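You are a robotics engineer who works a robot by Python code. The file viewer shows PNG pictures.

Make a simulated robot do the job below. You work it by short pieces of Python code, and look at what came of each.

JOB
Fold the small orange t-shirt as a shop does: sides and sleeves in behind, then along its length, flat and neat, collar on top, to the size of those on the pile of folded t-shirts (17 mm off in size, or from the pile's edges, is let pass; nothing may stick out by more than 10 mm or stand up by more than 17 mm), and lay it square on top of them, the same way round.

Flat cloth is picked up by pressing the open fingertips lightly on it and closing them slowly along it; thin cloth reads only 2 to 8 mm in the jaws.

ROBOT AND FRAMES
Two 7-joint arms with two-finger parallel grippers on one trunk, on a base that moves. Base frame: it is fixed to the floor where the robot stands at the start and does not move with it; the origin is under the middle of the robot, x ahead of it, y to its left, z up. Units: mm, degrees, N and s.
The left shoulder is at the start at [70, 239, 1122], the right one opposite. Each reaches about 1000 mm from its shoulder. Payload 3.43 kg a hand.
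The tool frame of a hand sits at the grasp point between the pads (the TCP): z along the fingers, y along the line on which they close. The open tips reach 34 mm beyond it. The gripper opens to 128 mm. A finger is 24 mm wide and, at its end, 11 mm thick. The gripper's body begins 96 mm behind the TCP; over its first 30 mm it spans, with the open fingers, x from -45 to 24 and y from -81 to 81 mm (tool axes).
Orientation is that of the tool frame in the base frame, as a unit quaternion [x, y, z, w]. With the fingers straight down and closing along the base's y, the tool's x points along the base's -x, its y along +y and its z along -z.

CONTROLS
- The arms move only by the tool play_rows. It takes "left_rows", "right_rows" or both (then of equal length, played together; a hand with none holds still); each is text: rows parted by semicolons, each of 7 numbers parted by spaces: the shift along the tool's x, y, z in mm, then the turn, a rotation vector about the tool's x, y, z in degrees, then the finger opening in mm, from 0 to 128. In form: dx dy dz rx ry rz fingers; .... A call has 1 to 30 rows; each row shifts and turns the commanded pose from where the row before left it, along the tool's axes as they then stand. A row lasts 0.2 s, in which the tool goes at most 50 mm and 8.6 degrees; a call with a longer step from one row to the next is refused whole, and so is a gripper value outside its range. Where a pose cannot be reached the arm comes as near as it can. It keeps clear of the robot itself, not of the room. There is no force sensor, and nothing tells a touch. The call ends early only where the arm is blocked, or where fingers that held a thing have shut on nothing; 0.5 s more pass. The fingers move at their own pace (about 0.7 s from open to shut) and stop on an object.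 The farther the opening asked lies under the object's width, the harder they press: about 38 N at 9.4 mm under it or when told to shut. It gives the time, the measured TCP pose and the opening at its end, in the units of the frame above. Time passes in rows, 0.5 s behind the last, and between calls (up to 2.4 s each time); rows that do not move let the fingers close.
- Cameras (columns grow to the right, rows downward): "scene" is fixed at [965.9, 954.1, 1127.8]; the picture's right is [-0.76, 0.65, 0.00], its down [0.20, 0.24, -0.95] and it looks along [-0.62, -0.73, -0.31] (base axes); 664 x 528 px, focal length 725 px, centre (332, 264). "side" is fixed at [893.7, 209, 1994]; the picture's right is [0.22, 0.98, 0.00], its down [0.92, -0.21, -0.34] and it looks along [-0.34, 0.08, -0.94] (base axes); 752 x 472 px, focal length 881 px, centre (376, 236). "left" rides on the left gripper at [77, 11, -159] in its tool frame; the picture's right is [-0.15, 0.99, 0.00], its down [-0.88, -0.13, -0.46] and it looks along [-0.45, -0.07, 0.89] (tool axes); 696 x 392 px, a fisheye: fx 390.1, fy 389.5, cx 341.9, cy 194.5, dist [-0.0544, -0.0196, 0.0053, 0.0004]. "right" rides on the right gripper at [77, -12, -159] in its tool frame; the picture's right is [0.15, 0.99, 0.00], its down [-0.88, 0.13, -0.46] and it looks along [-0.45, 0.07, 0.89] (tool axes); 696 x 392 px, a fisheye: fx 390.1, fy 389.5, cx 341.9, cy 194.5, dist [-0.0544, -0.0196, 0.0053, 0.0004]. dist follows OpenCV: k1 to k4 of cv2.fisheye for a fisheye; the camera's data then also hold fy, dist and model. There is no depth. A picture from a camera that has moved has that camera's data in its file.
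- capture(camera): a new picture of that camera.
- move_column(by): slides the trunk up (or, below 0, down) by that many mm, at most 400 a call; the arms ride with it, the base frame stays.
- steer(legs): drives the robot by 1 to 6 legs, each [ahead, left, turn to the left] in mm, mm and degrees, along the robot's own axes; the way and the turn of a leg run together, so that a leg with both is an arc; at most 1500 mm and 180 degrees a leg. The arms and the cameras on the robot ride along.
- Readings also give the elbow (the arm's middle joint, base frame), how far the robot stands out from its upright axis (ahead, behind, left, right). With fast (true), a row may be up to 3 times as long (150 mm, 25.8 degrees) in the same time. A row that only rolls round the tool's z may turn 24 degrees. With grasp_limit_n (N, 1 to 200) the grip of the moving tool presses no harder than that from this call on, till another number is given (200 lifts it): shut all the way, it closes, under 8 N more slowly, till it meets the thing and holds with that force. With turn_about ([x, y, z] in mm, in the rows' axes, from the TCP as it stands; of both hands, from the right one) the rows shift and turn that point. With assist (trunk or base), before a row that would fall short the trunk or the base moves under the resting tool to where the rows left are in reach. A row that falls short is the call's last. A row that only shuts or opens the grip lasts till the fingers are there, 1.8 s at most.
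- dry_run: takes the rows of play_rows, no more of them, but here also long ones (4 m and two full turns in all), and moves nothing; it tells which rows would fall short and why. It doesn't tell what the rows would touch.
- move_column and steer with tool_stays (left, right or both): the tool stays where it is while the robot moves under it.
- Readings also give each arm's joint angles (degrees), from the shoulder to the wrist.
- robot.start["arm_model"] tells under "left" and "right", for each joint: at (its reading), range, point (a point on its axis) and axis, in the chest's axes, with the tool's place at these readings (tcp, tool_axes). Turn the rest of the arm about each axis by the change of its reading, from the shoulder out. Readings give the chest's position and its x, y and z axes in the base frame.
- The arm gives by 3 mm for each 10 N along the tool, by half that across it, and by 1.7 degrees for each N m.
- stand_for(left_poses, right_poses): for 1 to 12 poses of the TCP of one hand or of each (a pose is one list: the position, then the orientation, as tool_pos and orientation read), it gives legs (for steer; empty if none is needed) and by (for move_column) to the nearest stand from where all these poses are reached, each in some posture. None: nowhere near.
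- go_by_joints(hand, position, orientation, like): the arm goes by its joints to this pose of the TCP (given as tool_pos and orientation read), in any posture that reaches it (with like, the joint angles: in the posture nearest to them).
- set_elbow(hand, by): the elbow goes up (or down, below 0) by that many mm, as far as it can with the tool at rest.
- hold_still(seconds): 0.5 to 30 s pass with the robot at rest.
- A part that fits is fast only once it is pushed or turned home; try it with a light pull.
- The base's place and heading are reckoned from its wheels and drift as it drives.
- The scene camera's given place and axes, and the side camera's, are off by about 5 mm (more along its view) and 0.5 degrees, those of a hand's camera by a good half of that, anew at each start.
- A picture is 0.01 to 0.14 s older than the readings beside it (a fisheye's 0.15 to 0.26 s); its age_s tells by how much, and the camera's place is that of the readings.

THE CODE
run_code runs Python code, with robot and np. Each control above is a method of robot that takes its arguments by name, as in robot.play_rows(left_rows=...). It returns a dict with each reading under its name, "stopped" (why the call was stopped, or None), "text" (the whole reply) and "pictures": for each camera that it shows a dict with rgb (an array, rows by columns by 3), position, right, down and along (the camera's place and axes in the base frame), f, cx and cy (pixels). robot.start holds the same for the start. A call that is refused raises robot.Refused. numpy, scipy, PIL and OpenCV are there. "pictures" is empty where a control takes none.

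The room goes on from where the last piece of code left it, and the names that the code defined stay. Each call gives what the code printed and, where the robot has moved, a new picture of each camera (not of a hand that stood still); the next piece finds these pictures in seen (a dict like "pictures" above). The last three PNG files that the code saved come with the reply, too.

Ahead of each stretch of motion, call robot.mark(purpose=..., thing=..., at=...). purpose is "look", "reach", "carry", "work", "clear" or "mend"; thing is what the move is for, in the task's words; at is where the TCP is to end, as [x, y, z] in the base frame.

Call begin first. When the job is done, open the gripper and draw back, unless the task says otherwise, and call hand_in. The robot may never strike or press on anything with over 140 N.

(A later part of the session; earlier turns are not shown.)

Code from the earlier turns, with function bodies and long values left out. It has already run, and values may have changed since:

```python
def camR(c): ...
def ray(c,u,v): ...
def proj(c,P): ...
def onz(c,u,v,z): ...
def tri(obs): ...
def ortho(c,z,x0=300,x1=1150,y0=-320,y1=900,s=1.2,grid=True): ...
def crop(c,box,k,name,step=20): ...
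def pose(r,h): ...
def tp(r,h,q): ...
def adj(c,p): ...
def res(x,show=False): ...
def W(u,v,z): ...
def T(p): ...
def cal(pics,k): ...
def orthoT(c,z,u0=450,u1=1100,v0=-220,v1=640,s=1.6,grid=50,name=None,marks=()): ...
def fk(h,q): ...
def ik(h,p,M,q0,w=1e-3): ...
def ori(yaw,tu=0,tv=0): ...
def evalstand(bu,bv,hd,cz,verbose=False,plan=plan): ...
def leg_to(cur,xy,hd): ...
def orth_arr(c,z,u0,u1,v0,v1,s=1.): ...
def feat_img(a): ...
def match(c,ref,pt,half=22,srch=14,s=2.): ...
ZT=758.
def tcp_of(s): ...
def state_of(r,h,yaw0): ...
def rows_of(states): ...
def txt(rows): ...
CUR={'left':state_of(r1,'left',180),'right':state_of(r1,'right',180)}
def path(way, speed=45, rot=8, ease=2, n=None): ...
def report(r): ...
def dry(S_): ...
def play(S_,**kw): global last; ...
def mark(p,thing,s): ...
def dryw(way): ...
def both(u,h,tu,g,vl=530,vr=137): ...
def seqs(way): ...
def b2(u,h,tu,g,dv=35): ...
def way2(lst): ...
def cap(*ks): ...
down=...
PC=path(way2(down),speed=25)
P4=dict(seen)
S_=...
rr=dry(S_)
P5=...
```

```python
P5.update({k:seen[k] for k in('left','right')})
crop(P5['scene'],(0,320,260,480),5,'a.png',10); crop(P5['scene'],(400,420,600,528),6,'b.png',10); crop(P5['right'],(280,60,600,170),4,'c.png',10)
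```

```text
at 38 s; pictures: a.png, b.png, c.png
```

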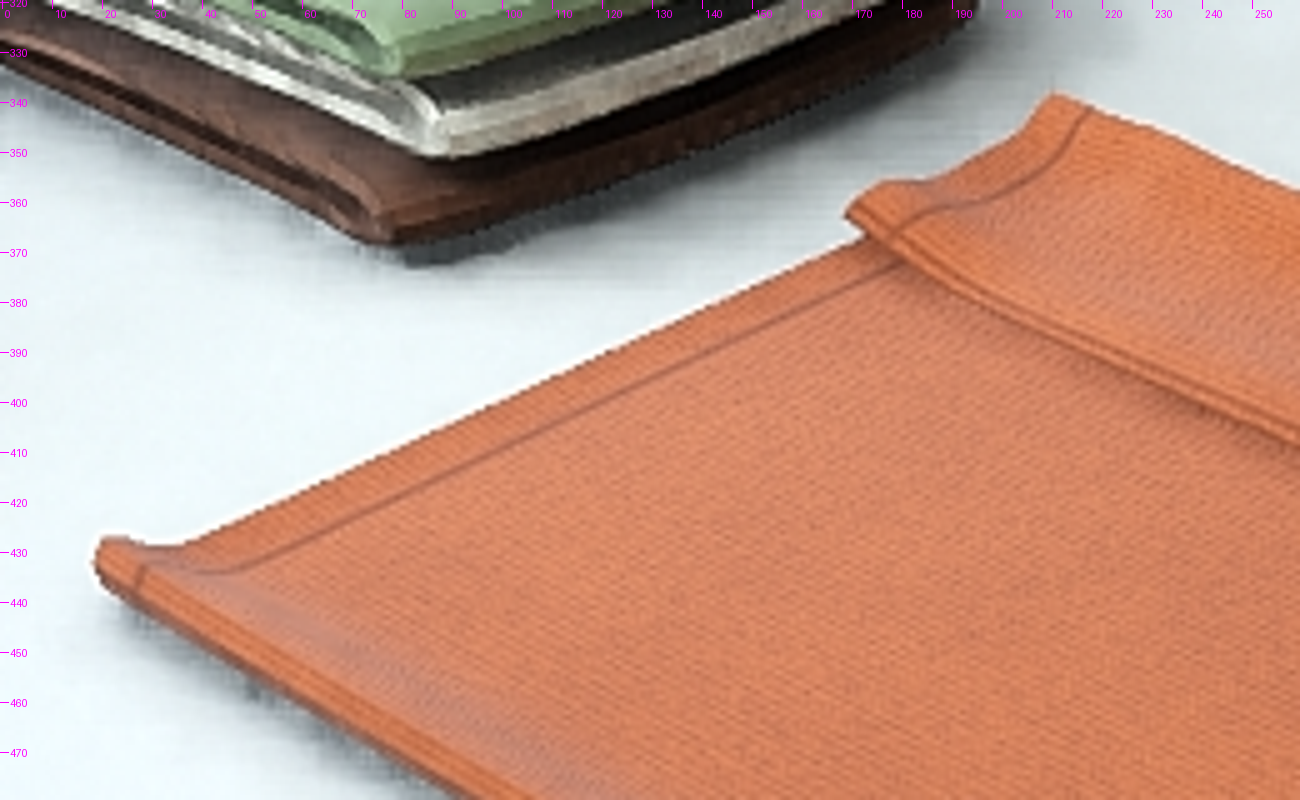

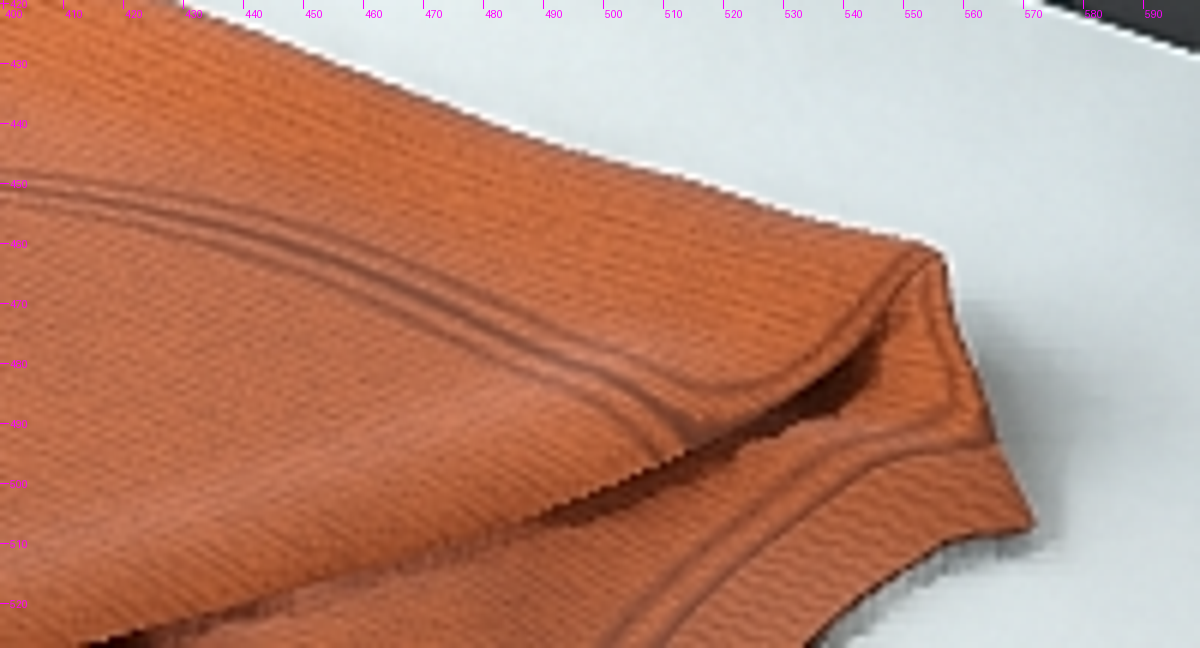

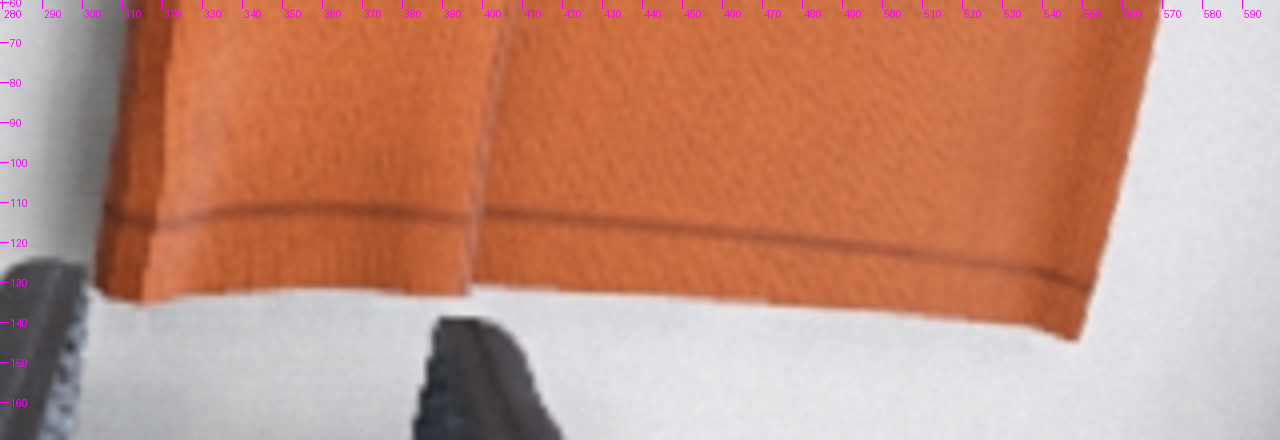

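```python
crop(P5['side'],(335,290,460,472),6,'d.png',10); crop(P5['side'],(520,180,700,440),5,'e.png',10); crop(P5['left'],(290,30,620,240),4,'f.png',10)
```

```text
at 38 s; pictures: d.png, e.png, f.png
```

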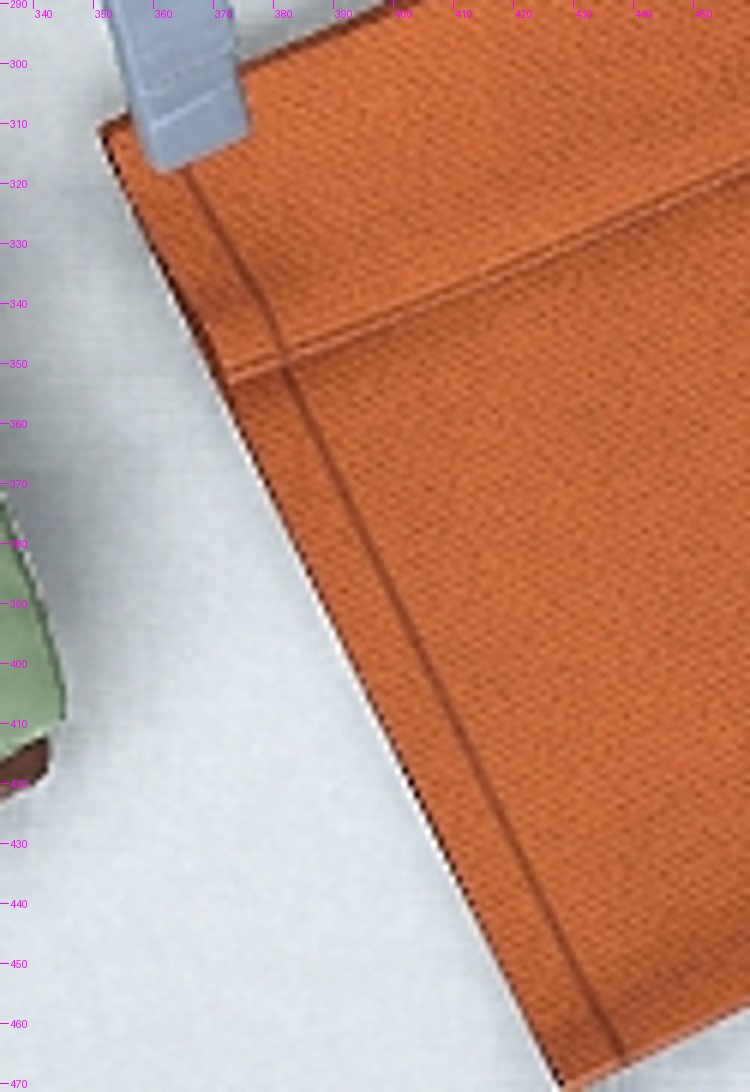

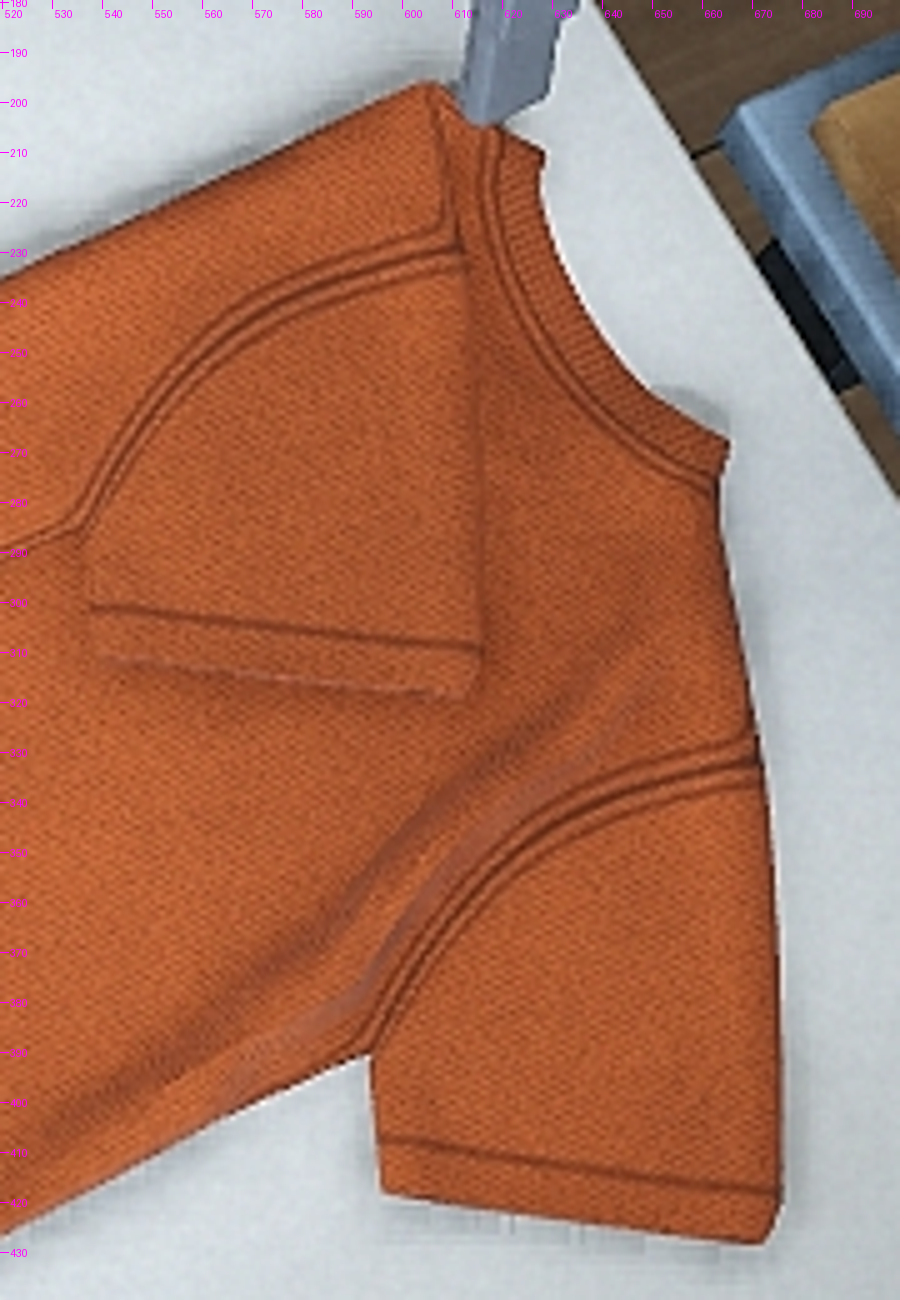

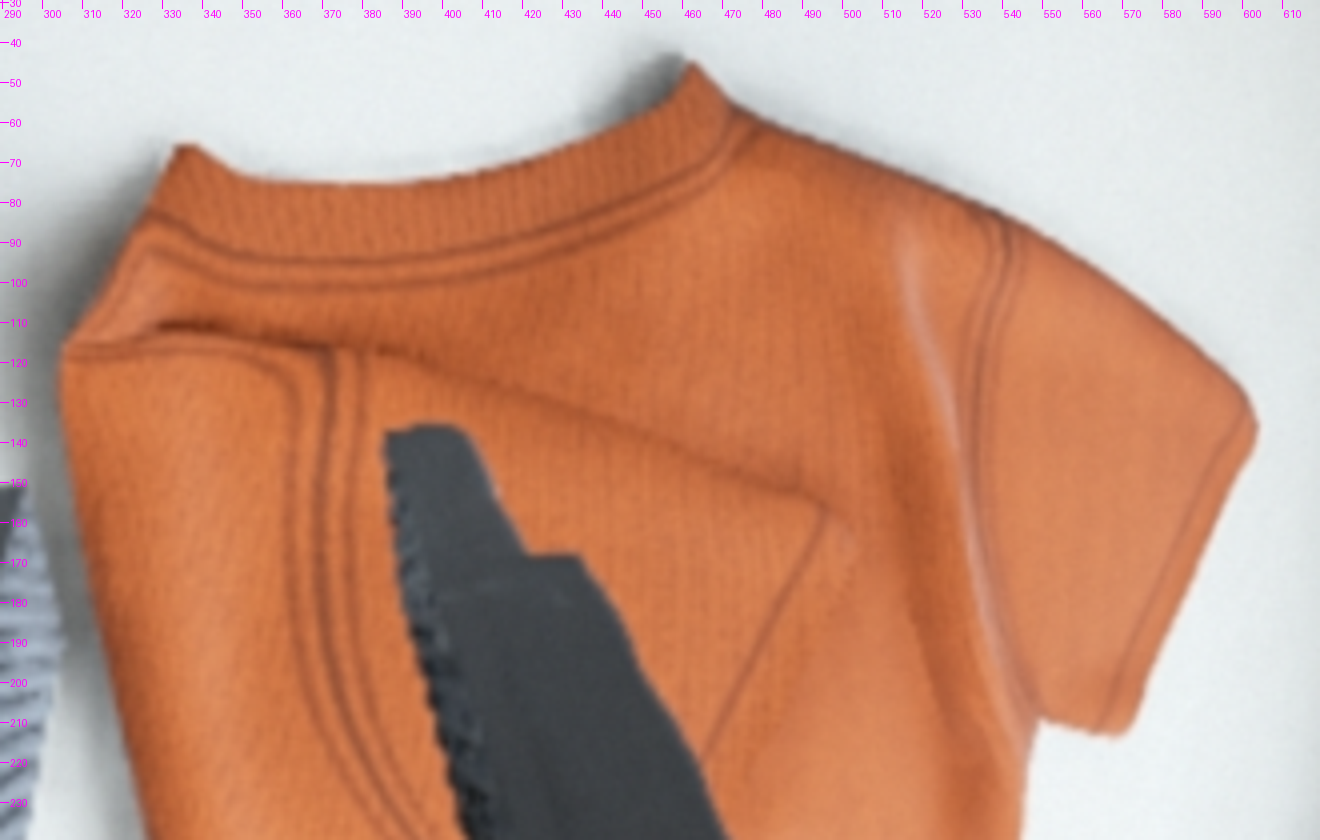

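```python
def tr(P,**o):
    p,e=tri([(cal(P,k),*uv) for k,uv in o.items()]); q=T(p); q[2]-=ZT; return q.round(1),e
print('fold hem top',tr(P5,scene=(210.5,338),right=(315,136)))
print('fold hem outer',tr(P5,side=(351,311),right=(303,131)))
print('flap corner',tr(P5,scene=(168.5,362),right=(397,133),side=(373,353.5)))
print('far hem corner',tr(P5,scene=(18.5,431),right=(549,144),side=(428.5,471.5)))
print('fold shoulder',tr(P5,scene=(556,461.5),left=(305,117),side=(606,196)))
print('collar near',tr(P5,scene=(572,506.5),left=(335,65),side=(628.5,210)))
print('collar far',tr(P5,left=(462,44.5),side=(665.5,267.5)))
print('sleeve tip',tr(P5,left=(604,136),side=(672.5,428)))
print('sleeve low',tr(P5,left=(570,213),side=(595.7,418)))
print('armpit',tr(P5,left=(549,208.5),side=(593.5,390)))
print('sh seam far',tr(P5,left=(540,84),side=(671.5,332)))
print('sh seam near',tr(P5,left=(373,117),side=(611.5,229.5),scene=(518,492)))
print('1st sleeve stitch',tr(P5,left=(496,157),side=(615,309)))
print('1st sleeve low',tr(P5,scene=(314,461),side=(536.5,311)))
print('1st armpit',tr(P5,scene=(352,449.5),side=(535.5,287.5)))
```

```text
fold hem top (array([605.3, 123.6,  19.6]), [0.5, 0.5])
fold hem outer (array([600.3, 124. ,   9.6]), [1.4, 1.4])
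flap corner (array([671. , 126.8,  13.8]), [0.2, 1.1, 1.2])
far hem corner (array([849.9, 128.2,  11.4]), [0.1, 0.6, 0.5])
fold shoulder (array([600.4, 544.3,  19.8]), [0.5, 1.0, 0.6])
collar near (array([630.1, 571.3,   3.7]), [0.3, 0.4, 0.6])
collar far (array([733.1, 573.5,   6.2]), [0.0, 0.0])
sleeve tip (array([937.8, 459.8,   8.8]), [0.4, 0.4])
sleeve low (array([882.8, 372.1,   7.4]), [1.5, 1.5])
armpit (array([846.7, 388.9,   3.6]), [0.5, 0.5])
sh seam far (array([820.7, 530.9,   6.2]), [0.3, 0.3])
sh seam near (array([648.6, 530.8,  10.4]), [1.1, 1.4, 2.1])
1st sleeve stitch (array([758.3, 472.7,  11.8]), [0.9, 0.9])
1st sleeve low (array([711.6, 369.9,   5.9]), [0.7, 0.7])
1st armpit (array([679. , 385.9,   7.1]), [1.9, 1.9])
at 38 s; pictures: none, as the robot has not moved
```

```python
PD=path({'left':[(760,490,85,90,6,0,42),(895,452,45,90,0,0,42),(909.5,448,18,90,0,0,42)],
         'right':[(720,141,85,90,6,0,40),(824,144,45,90,0,0,40),(837,145,18,90,0,0,40)]})
print(len(PD['left'])); rr=dry(PD)
if 'every row' in rr['text']:
    mark('reach','orange t-shirt: far side and sleeve',(909.5,448,2,90,0,0,42)); r=play(PD)
    P6=cap('left','right','side')
    orthoT(cal(P6,'left'),766,780,980,340,580,4,grid=20,name='a.png',marks=[(888,436),(888,460),(930,436),(930,460)])
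    orthoT(cal(P6,'right'),766,700,900,100,240,4,grid=20,name='b.png',marks=[(815,132),(815,156),(855,132),(855,156)])
```

```text
11
every row is in reach
stopped: None clock 41.0
left meas [908.8 447.6  18.7  89.9  -0.   -0.2  41.2] err [-0.7 -0.4  0.7 -0.1 -0.  -0.2] q [83.4, 10.0, -107.1, 46.5, 97.9, -72.0, -53.8]
right meas [835.  143.8  18.1  90.   -0.1   0.2  41.2] err [-2.  -1.2  0.1  0.  -0.1  0.2] q [81.3, 27.3, -100.1, 74.4, -93.8, 74.2, -41.7]
at 41 s; pictures: scene, right, left, side, a.png, b.png
```

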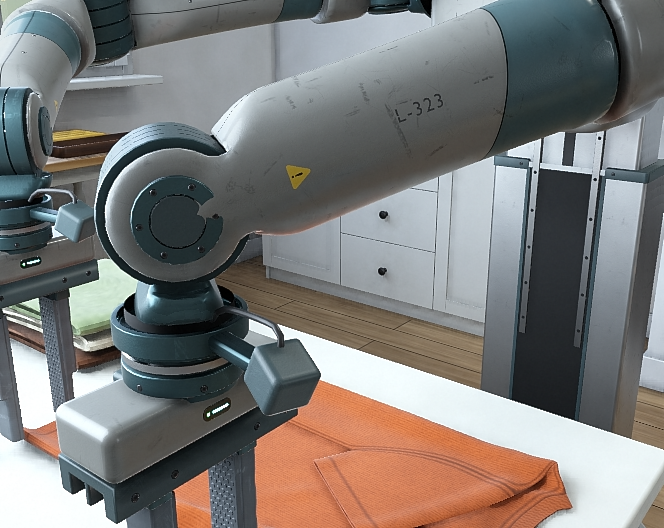

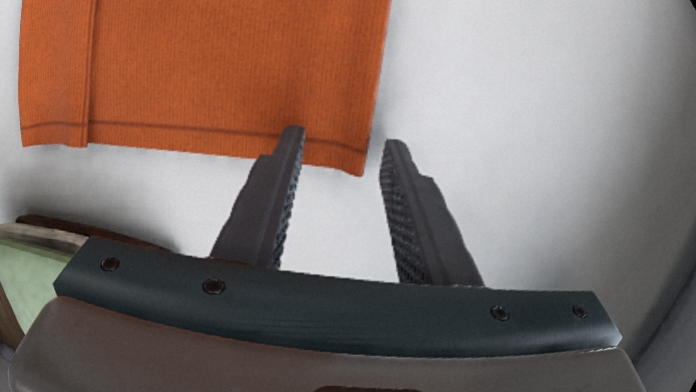

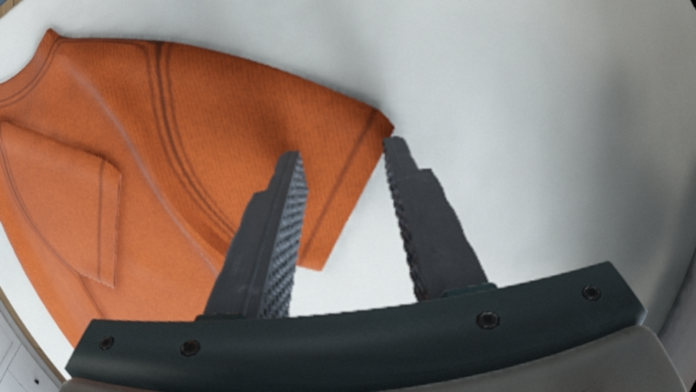

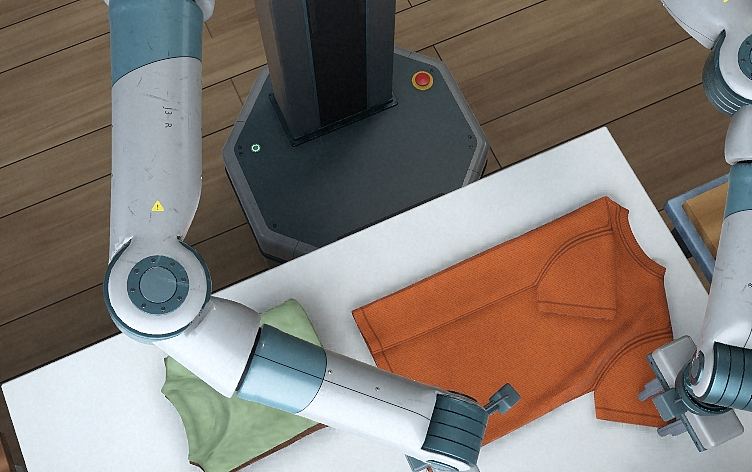

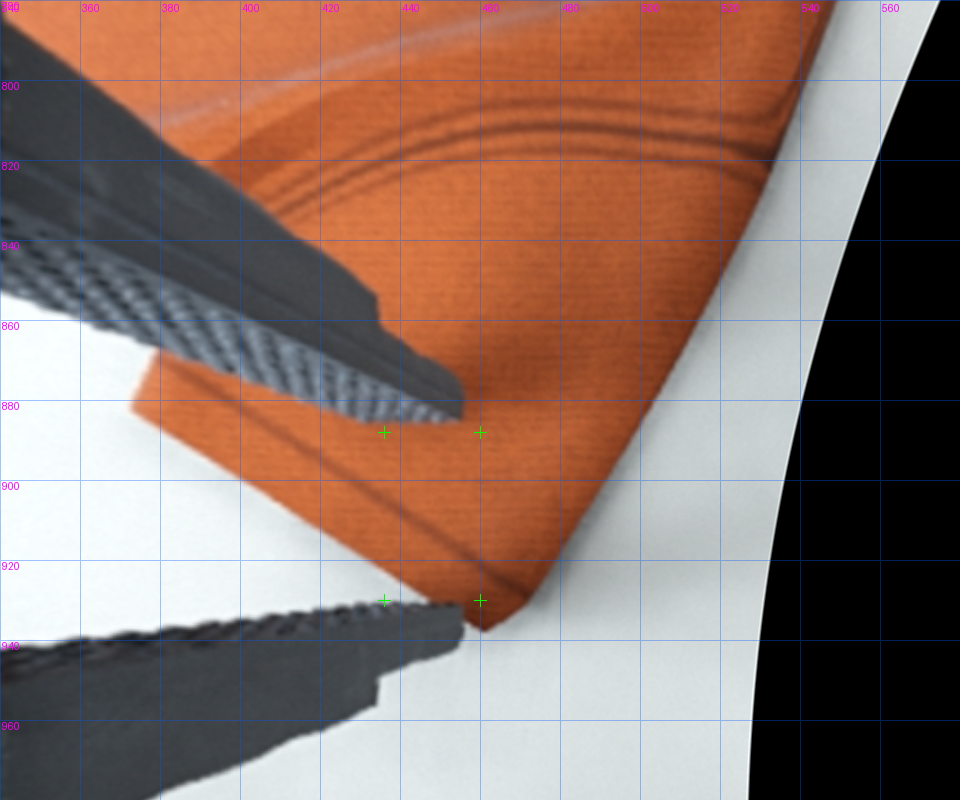

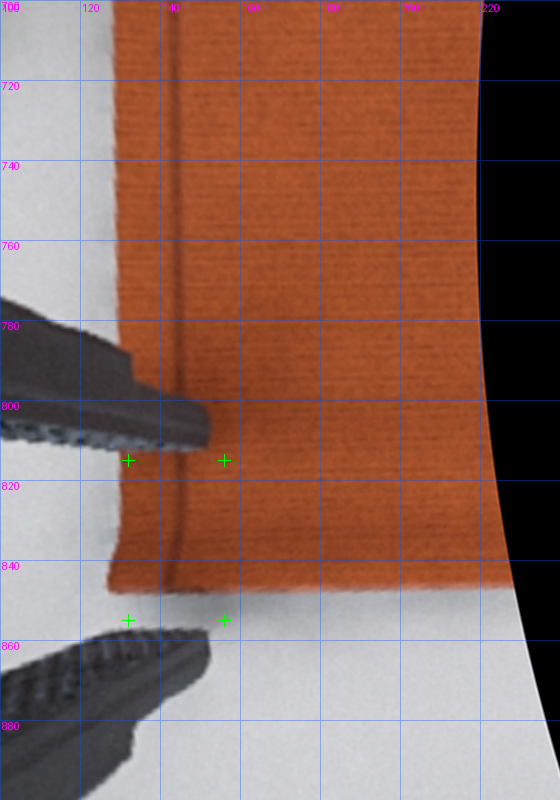

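```python
Ls=[(907,451,8,90,0,0,41),(906.5,452,3,90,0,0,41),(906.5,452,1.5,90,0,0,41),(906.5,452,1.4,90,0,0,41)]
Rs=[(836,145,8,90,0,0,41),(835.5,145,3,90,0,0,41),(835.5,145,1.5,90,0,0,41),(835.5,145,1.4,90,0,0,41)]
for g in (37,33,29,25,21,17,13,8,0):
    d=(41-max(g,5))/2
    Ls.append((906.5-d,452,1.4,90,0,0,g)); Rs.append((835.5-d,145,1.4,90,0,0,g))
r=play(seqs({'left':Ls,'right':Rs}))
P7=cap('left','right','side','scene')
crop(P7['left'],(180,40,500,300),4,'a.png'); crop(P7['right'],(180,20,500,260),4,'b.png')
```

```text
stopped: None clock 43.9
left meas [889.4 451.5   5.3  90.    0.3  -0.    3.6] err [ 0.9 -0.5  3.9  0.   0.3 -0. ] q [83.9, 12.7, -110.0, 53.8, 97.7, -68.9, -49.1]
right meas [816.4 144.7   3.9  90.   -0.2   0.    4. ] err [-1.1 -0.3  2.5  0.  -0.2  0. ] q [80.8, 28.4, -101.6, 78.1, -95.0, 72.7, -38.8]
at 44 s; pictures: scene, right, left, side, a.png, b.png
```

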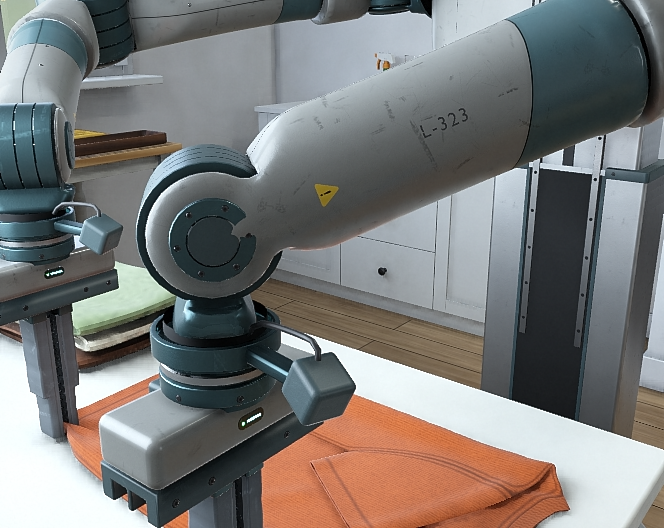

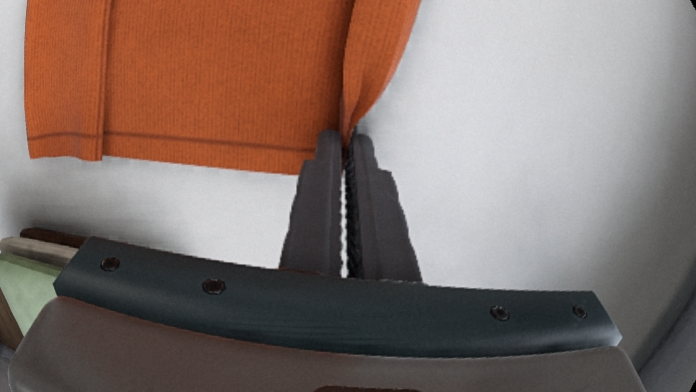

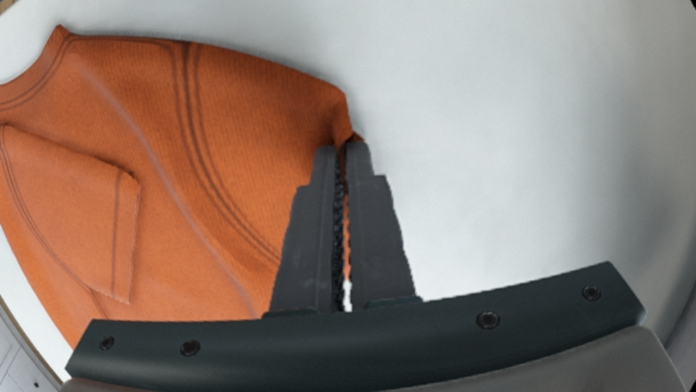

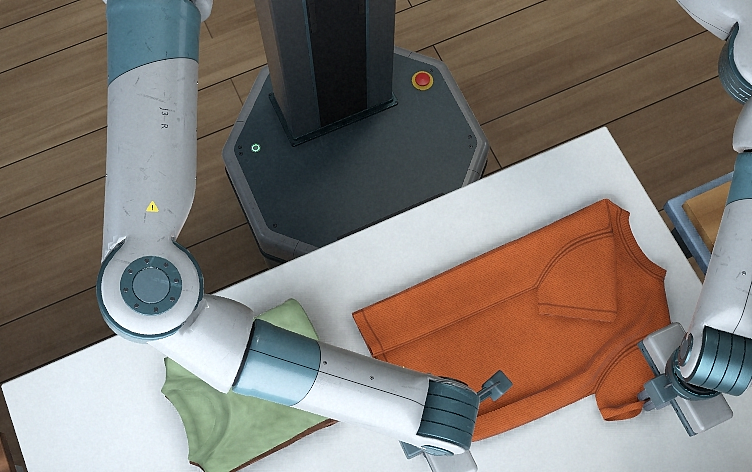

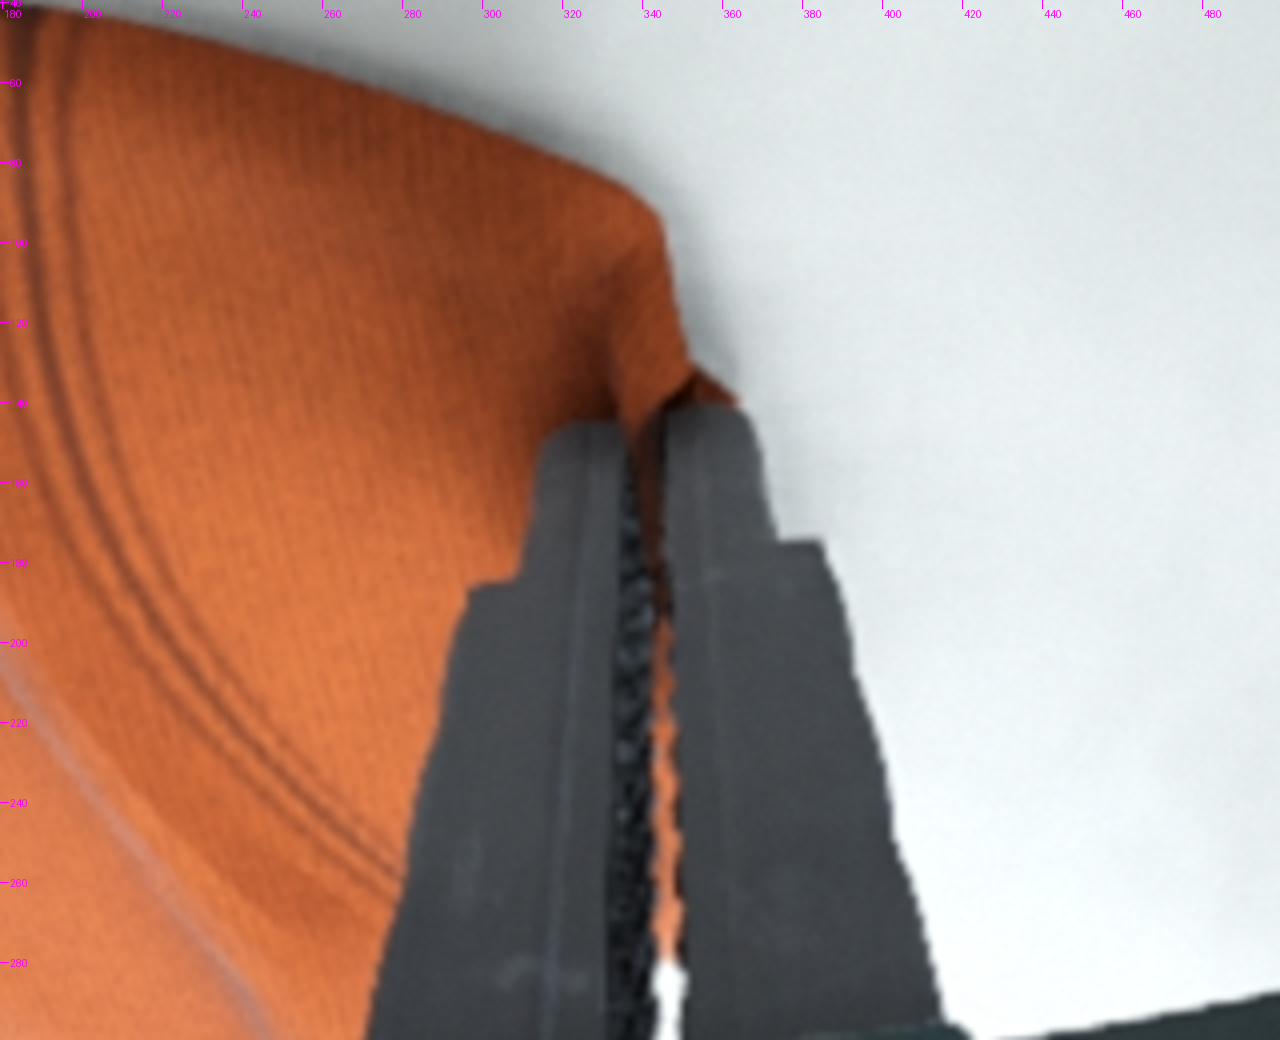

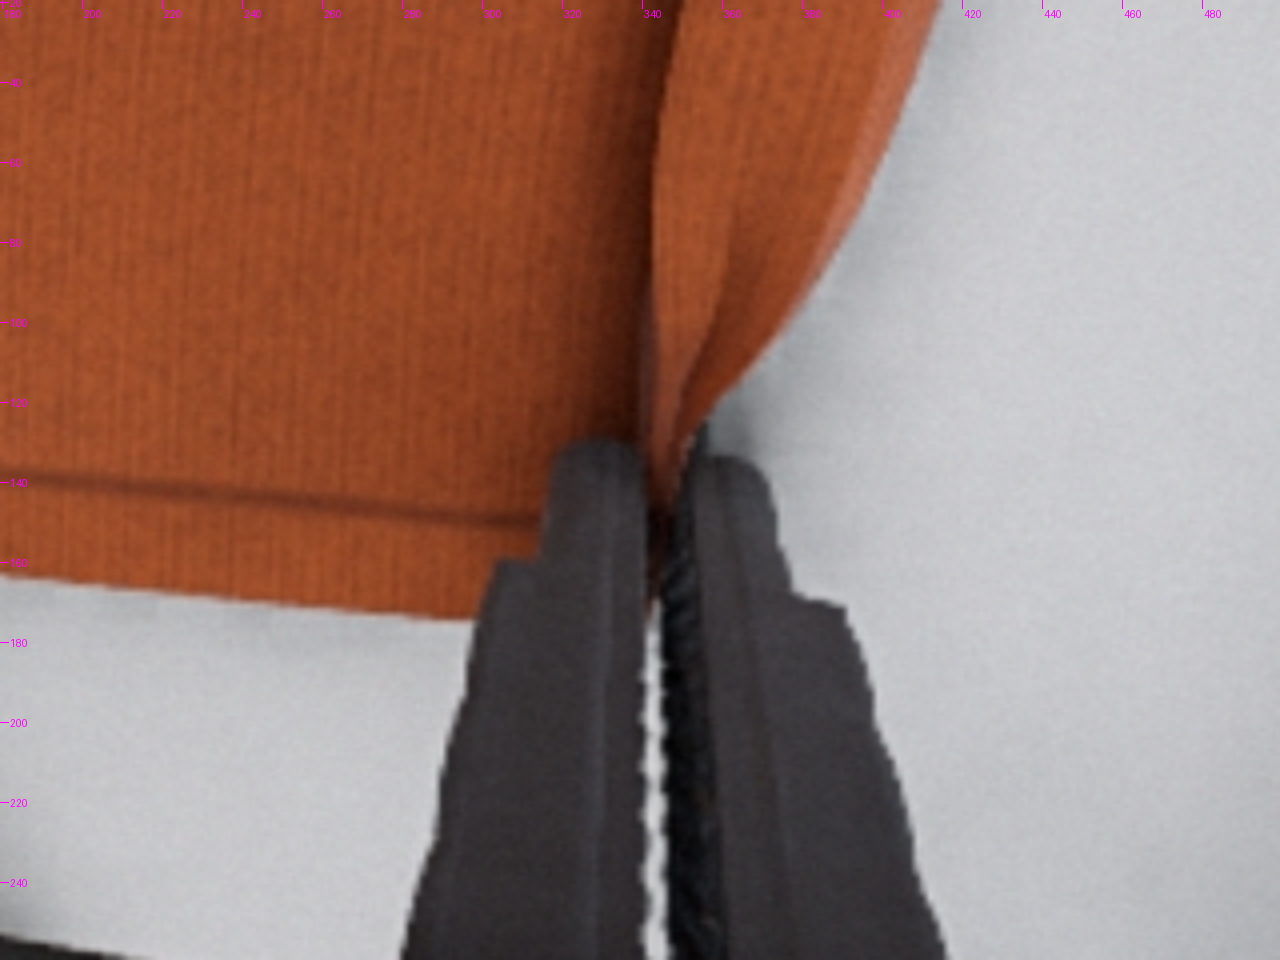

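```python
Lw=[(u,452,h,90,t,0,0) for u,h,t in [(880,40,0),(842,88,8),(782,108,20),(712,82,34),(680,48,42),(669,25,45)]]
Rw=[(u+1.5,145,h,90,t,0,0) for u,h,t in [(812,18,0),(795,39,8),(772,46,22),(754,37,38),(747,29,46),(744,23,50)]]
PE=path({'left':Lw,'right':Rw},speed=22,rot=5); print(len(PE['left']))
rr=dry(PE)
if 'every row' in rr['text']:
    mark('work','orange t-shirt: fold the second side and sleeve in',Lw[-1]); r=play(PE)
    P8=cap('left','right','side','scene')
    orthoT(cal(P8,'side'),770,560,860,80,620,2.6,grid=20,name='a.png')
    crop(P8['scene'],(0,280,600,528),2,'b.png')
```

```text
19
right hand would fall short: row 16, 17 (row 16: joint 5 at its end (1 is at the shoulder); short by 6.0 mm and 3.0 degrees; another posture of the arm reaches the last pose; with assist the robot looks for a place from which the rows are in reach)
at 44 s; pictures: scene, side
```

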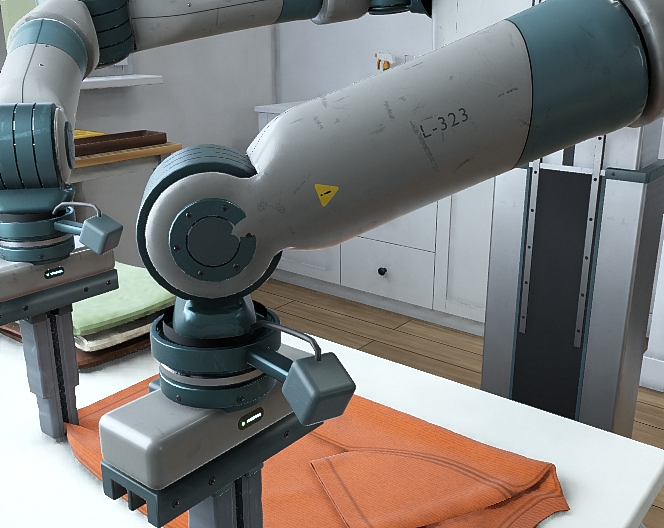

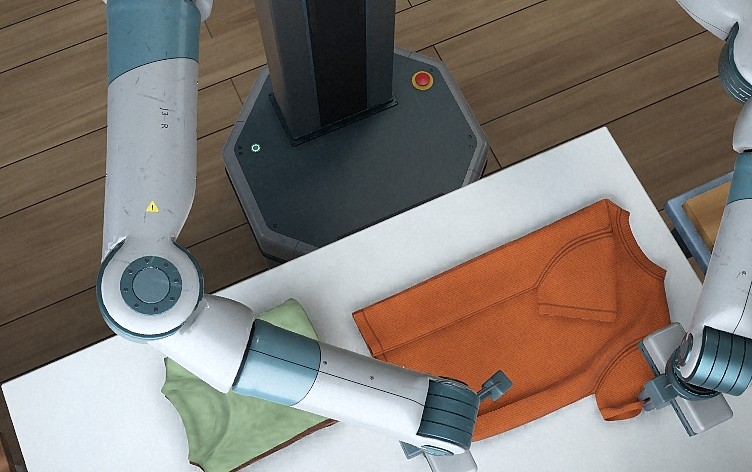

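```python
Lw=[(u,452,h,90,t,0,0) for u,h,t in [(880,40,0),(842,88,8),(782,108,20),(712,82,33),(680,48,39),(669,24,42)]]
Rw=[(u+1.5,145,h,90,t,0,0) for u,h,t in [(812,18,0),(795,39,7),(772,46,19),(754,37,31),(747,29,37),(743,22,40)]]
PE=path({'left':Lw,'right':Rw},speed=22,rot=5); print(len(PE['left']))
rr=dry(PE)
if 'every row' in rr['text']:
    mark('work','orange t-shirt: fold the second side and sleeve in',Lw[-1]); r=play(PE)
    P8=cap('left','right','side','scene')
    orthoT(cal(P8,'side'),770,560,860,80,620,2.6,grid=20,name='a.png')
    crop(P8['scene'],(0,280,600,528),2,'b.png')
```

```text
19
every row is in reach
stopped: None clock 48.1
left meas [668.1 451.3  25.5  90.4  41.7   0.2   3.6] err [-0.9 -0.7  1.5  0.4 -0.3  0.2] q [82.7, 26.1, -126.8, 132.4, 18.9, -88.6, 34.3]
right meas [742.1 144.5  22.2  90.2  40.1   0.3   3.6] err [-2.4 -0.5  0.2  0.2  0.1  0.3] q [73.8, 41.9, -109.0, 123.6, -159.5, 75.5, 9.7]
at 48 s; pictures: scene, right, left, side, a.png, b.png
```

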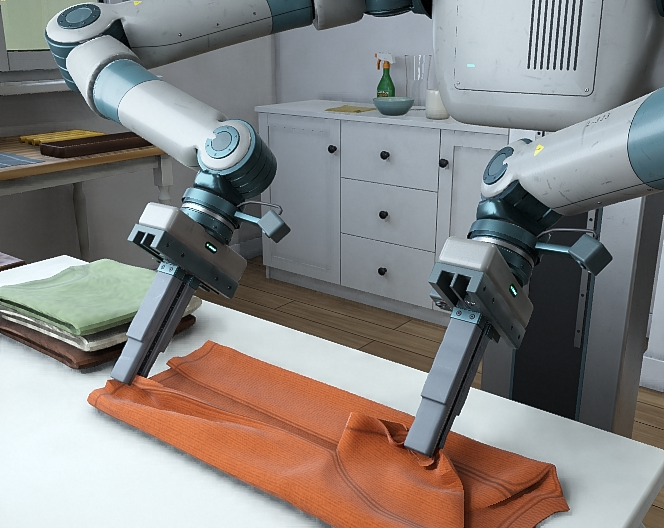

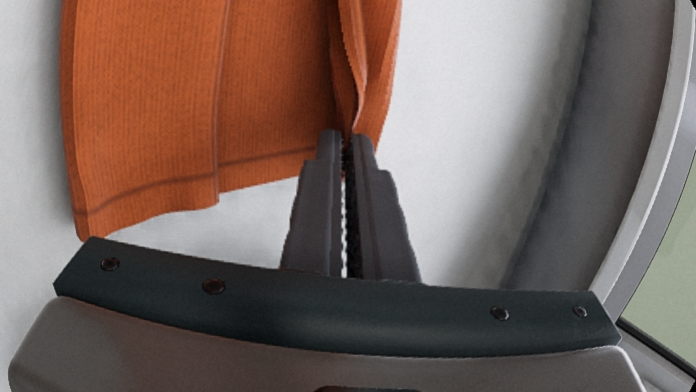

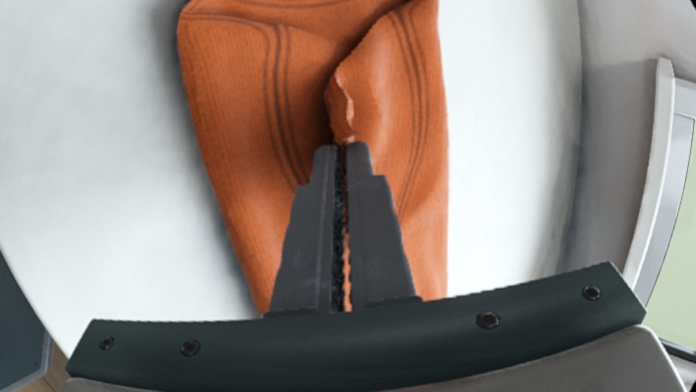

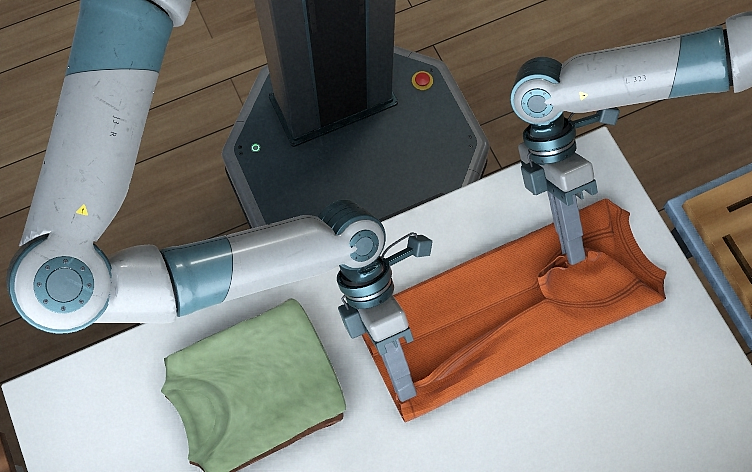

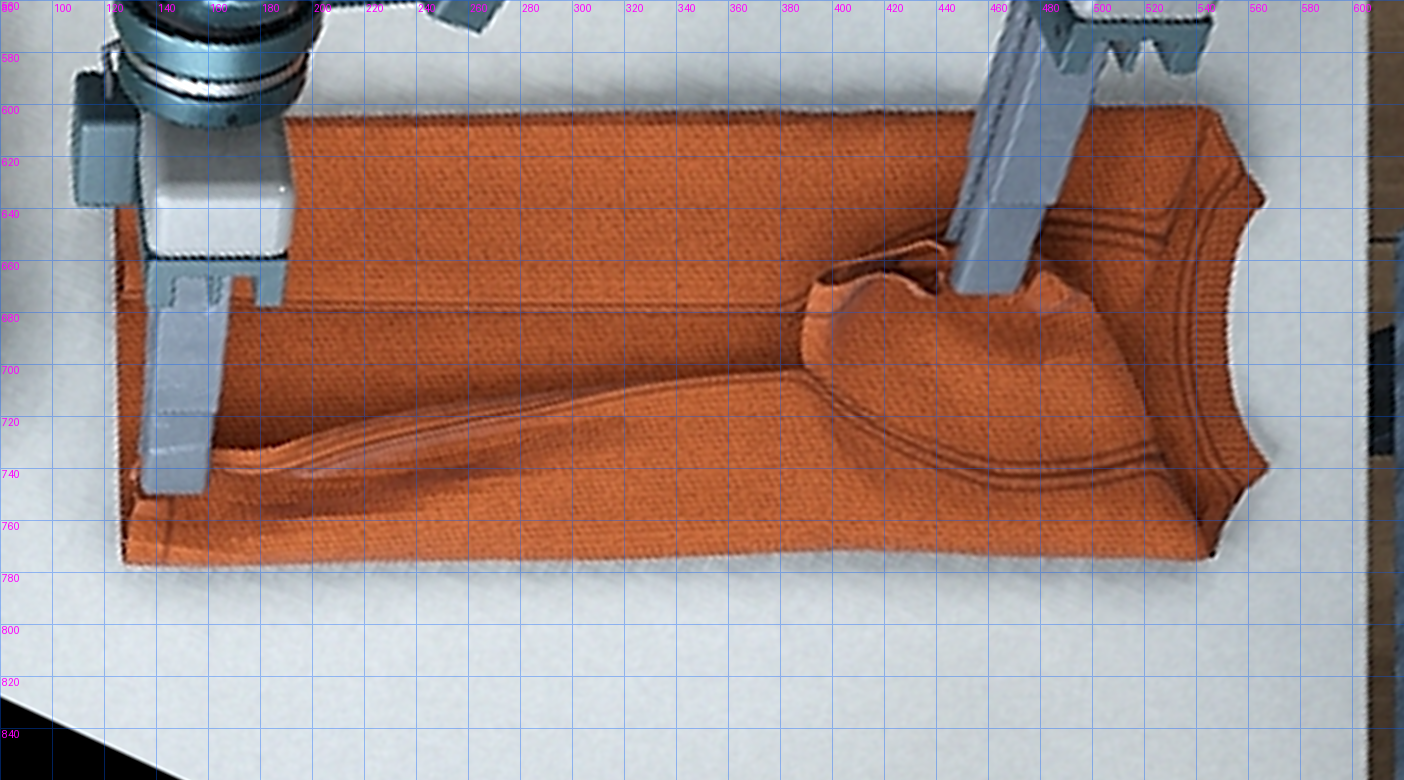

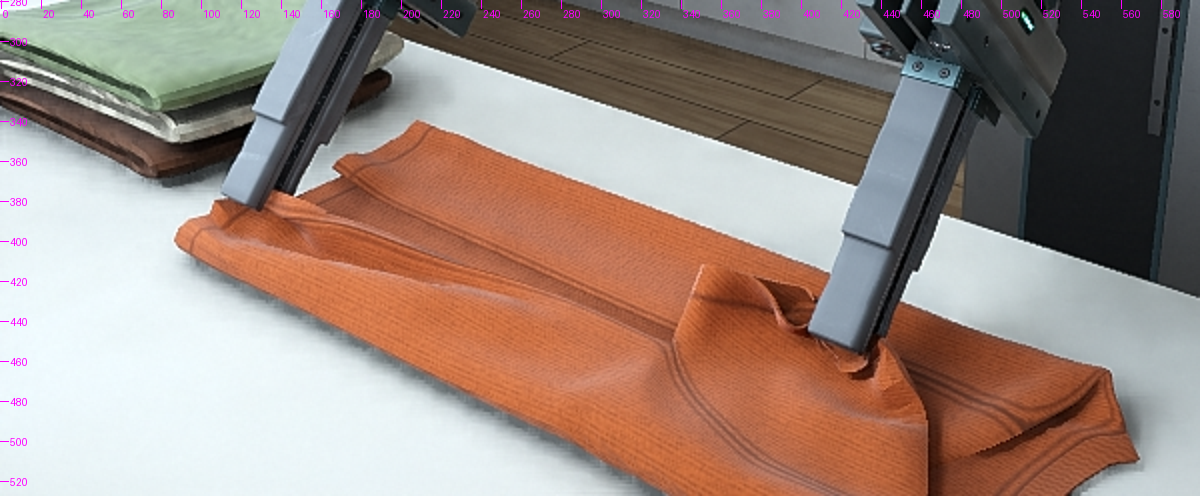

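```python
def rel(h,lst):  # list of (du,dv,dh,tilt_u,grip) from the present aim
    c=CUR[h]; return [(c[0]+a,c[1]+b,c[2]+d,c[3],t,c[5],g) for a,b,d,t,g in lst]
S_=seqs({'left':rel('left',[(-2,0,1,42,14),(-5,0,4,42,26),(-9,0,7,41,36),(-14,0,9,40,42)]),
         'right':rel('right',[(-2,0,0,40,14),(-5,0,1,39.5,26),(-9,0,3,38.5,36),(-14,0,5,37.5,42)])})
mark('clear','orange t-shirt',S_['left'][-1]); r=play(S_)
P9=cap('left','right','side','scene')
orthoT(cal(P9,'side'),770,560,860,80,620,2.6,grid=20,name='a.png')
crop(P9['scene'],(60,320,600,528),3,'b.png')
```

```text
stopped: None clock 49.5
left meas [654.5 451.6  34.4  90.2  40.    0.4  42.4] err [-0.5 -0.4  1.4  0.2  0.   0.4] q [83.3, 26.2, -125.8, 134.8, 21.5, -89.9, 34.2]
right meas [728.3 144.5  27.5  90.2  37.4   0.4  41.6] err [-2.2 -0.5  0.5  0.2 -0.1  0.4] q [74.8, 42.4, -108.4, 125.4, -155.5, 76.4, 8.8]
at 49 s; pictures: scene, right, left, side, a.png, b.png
```

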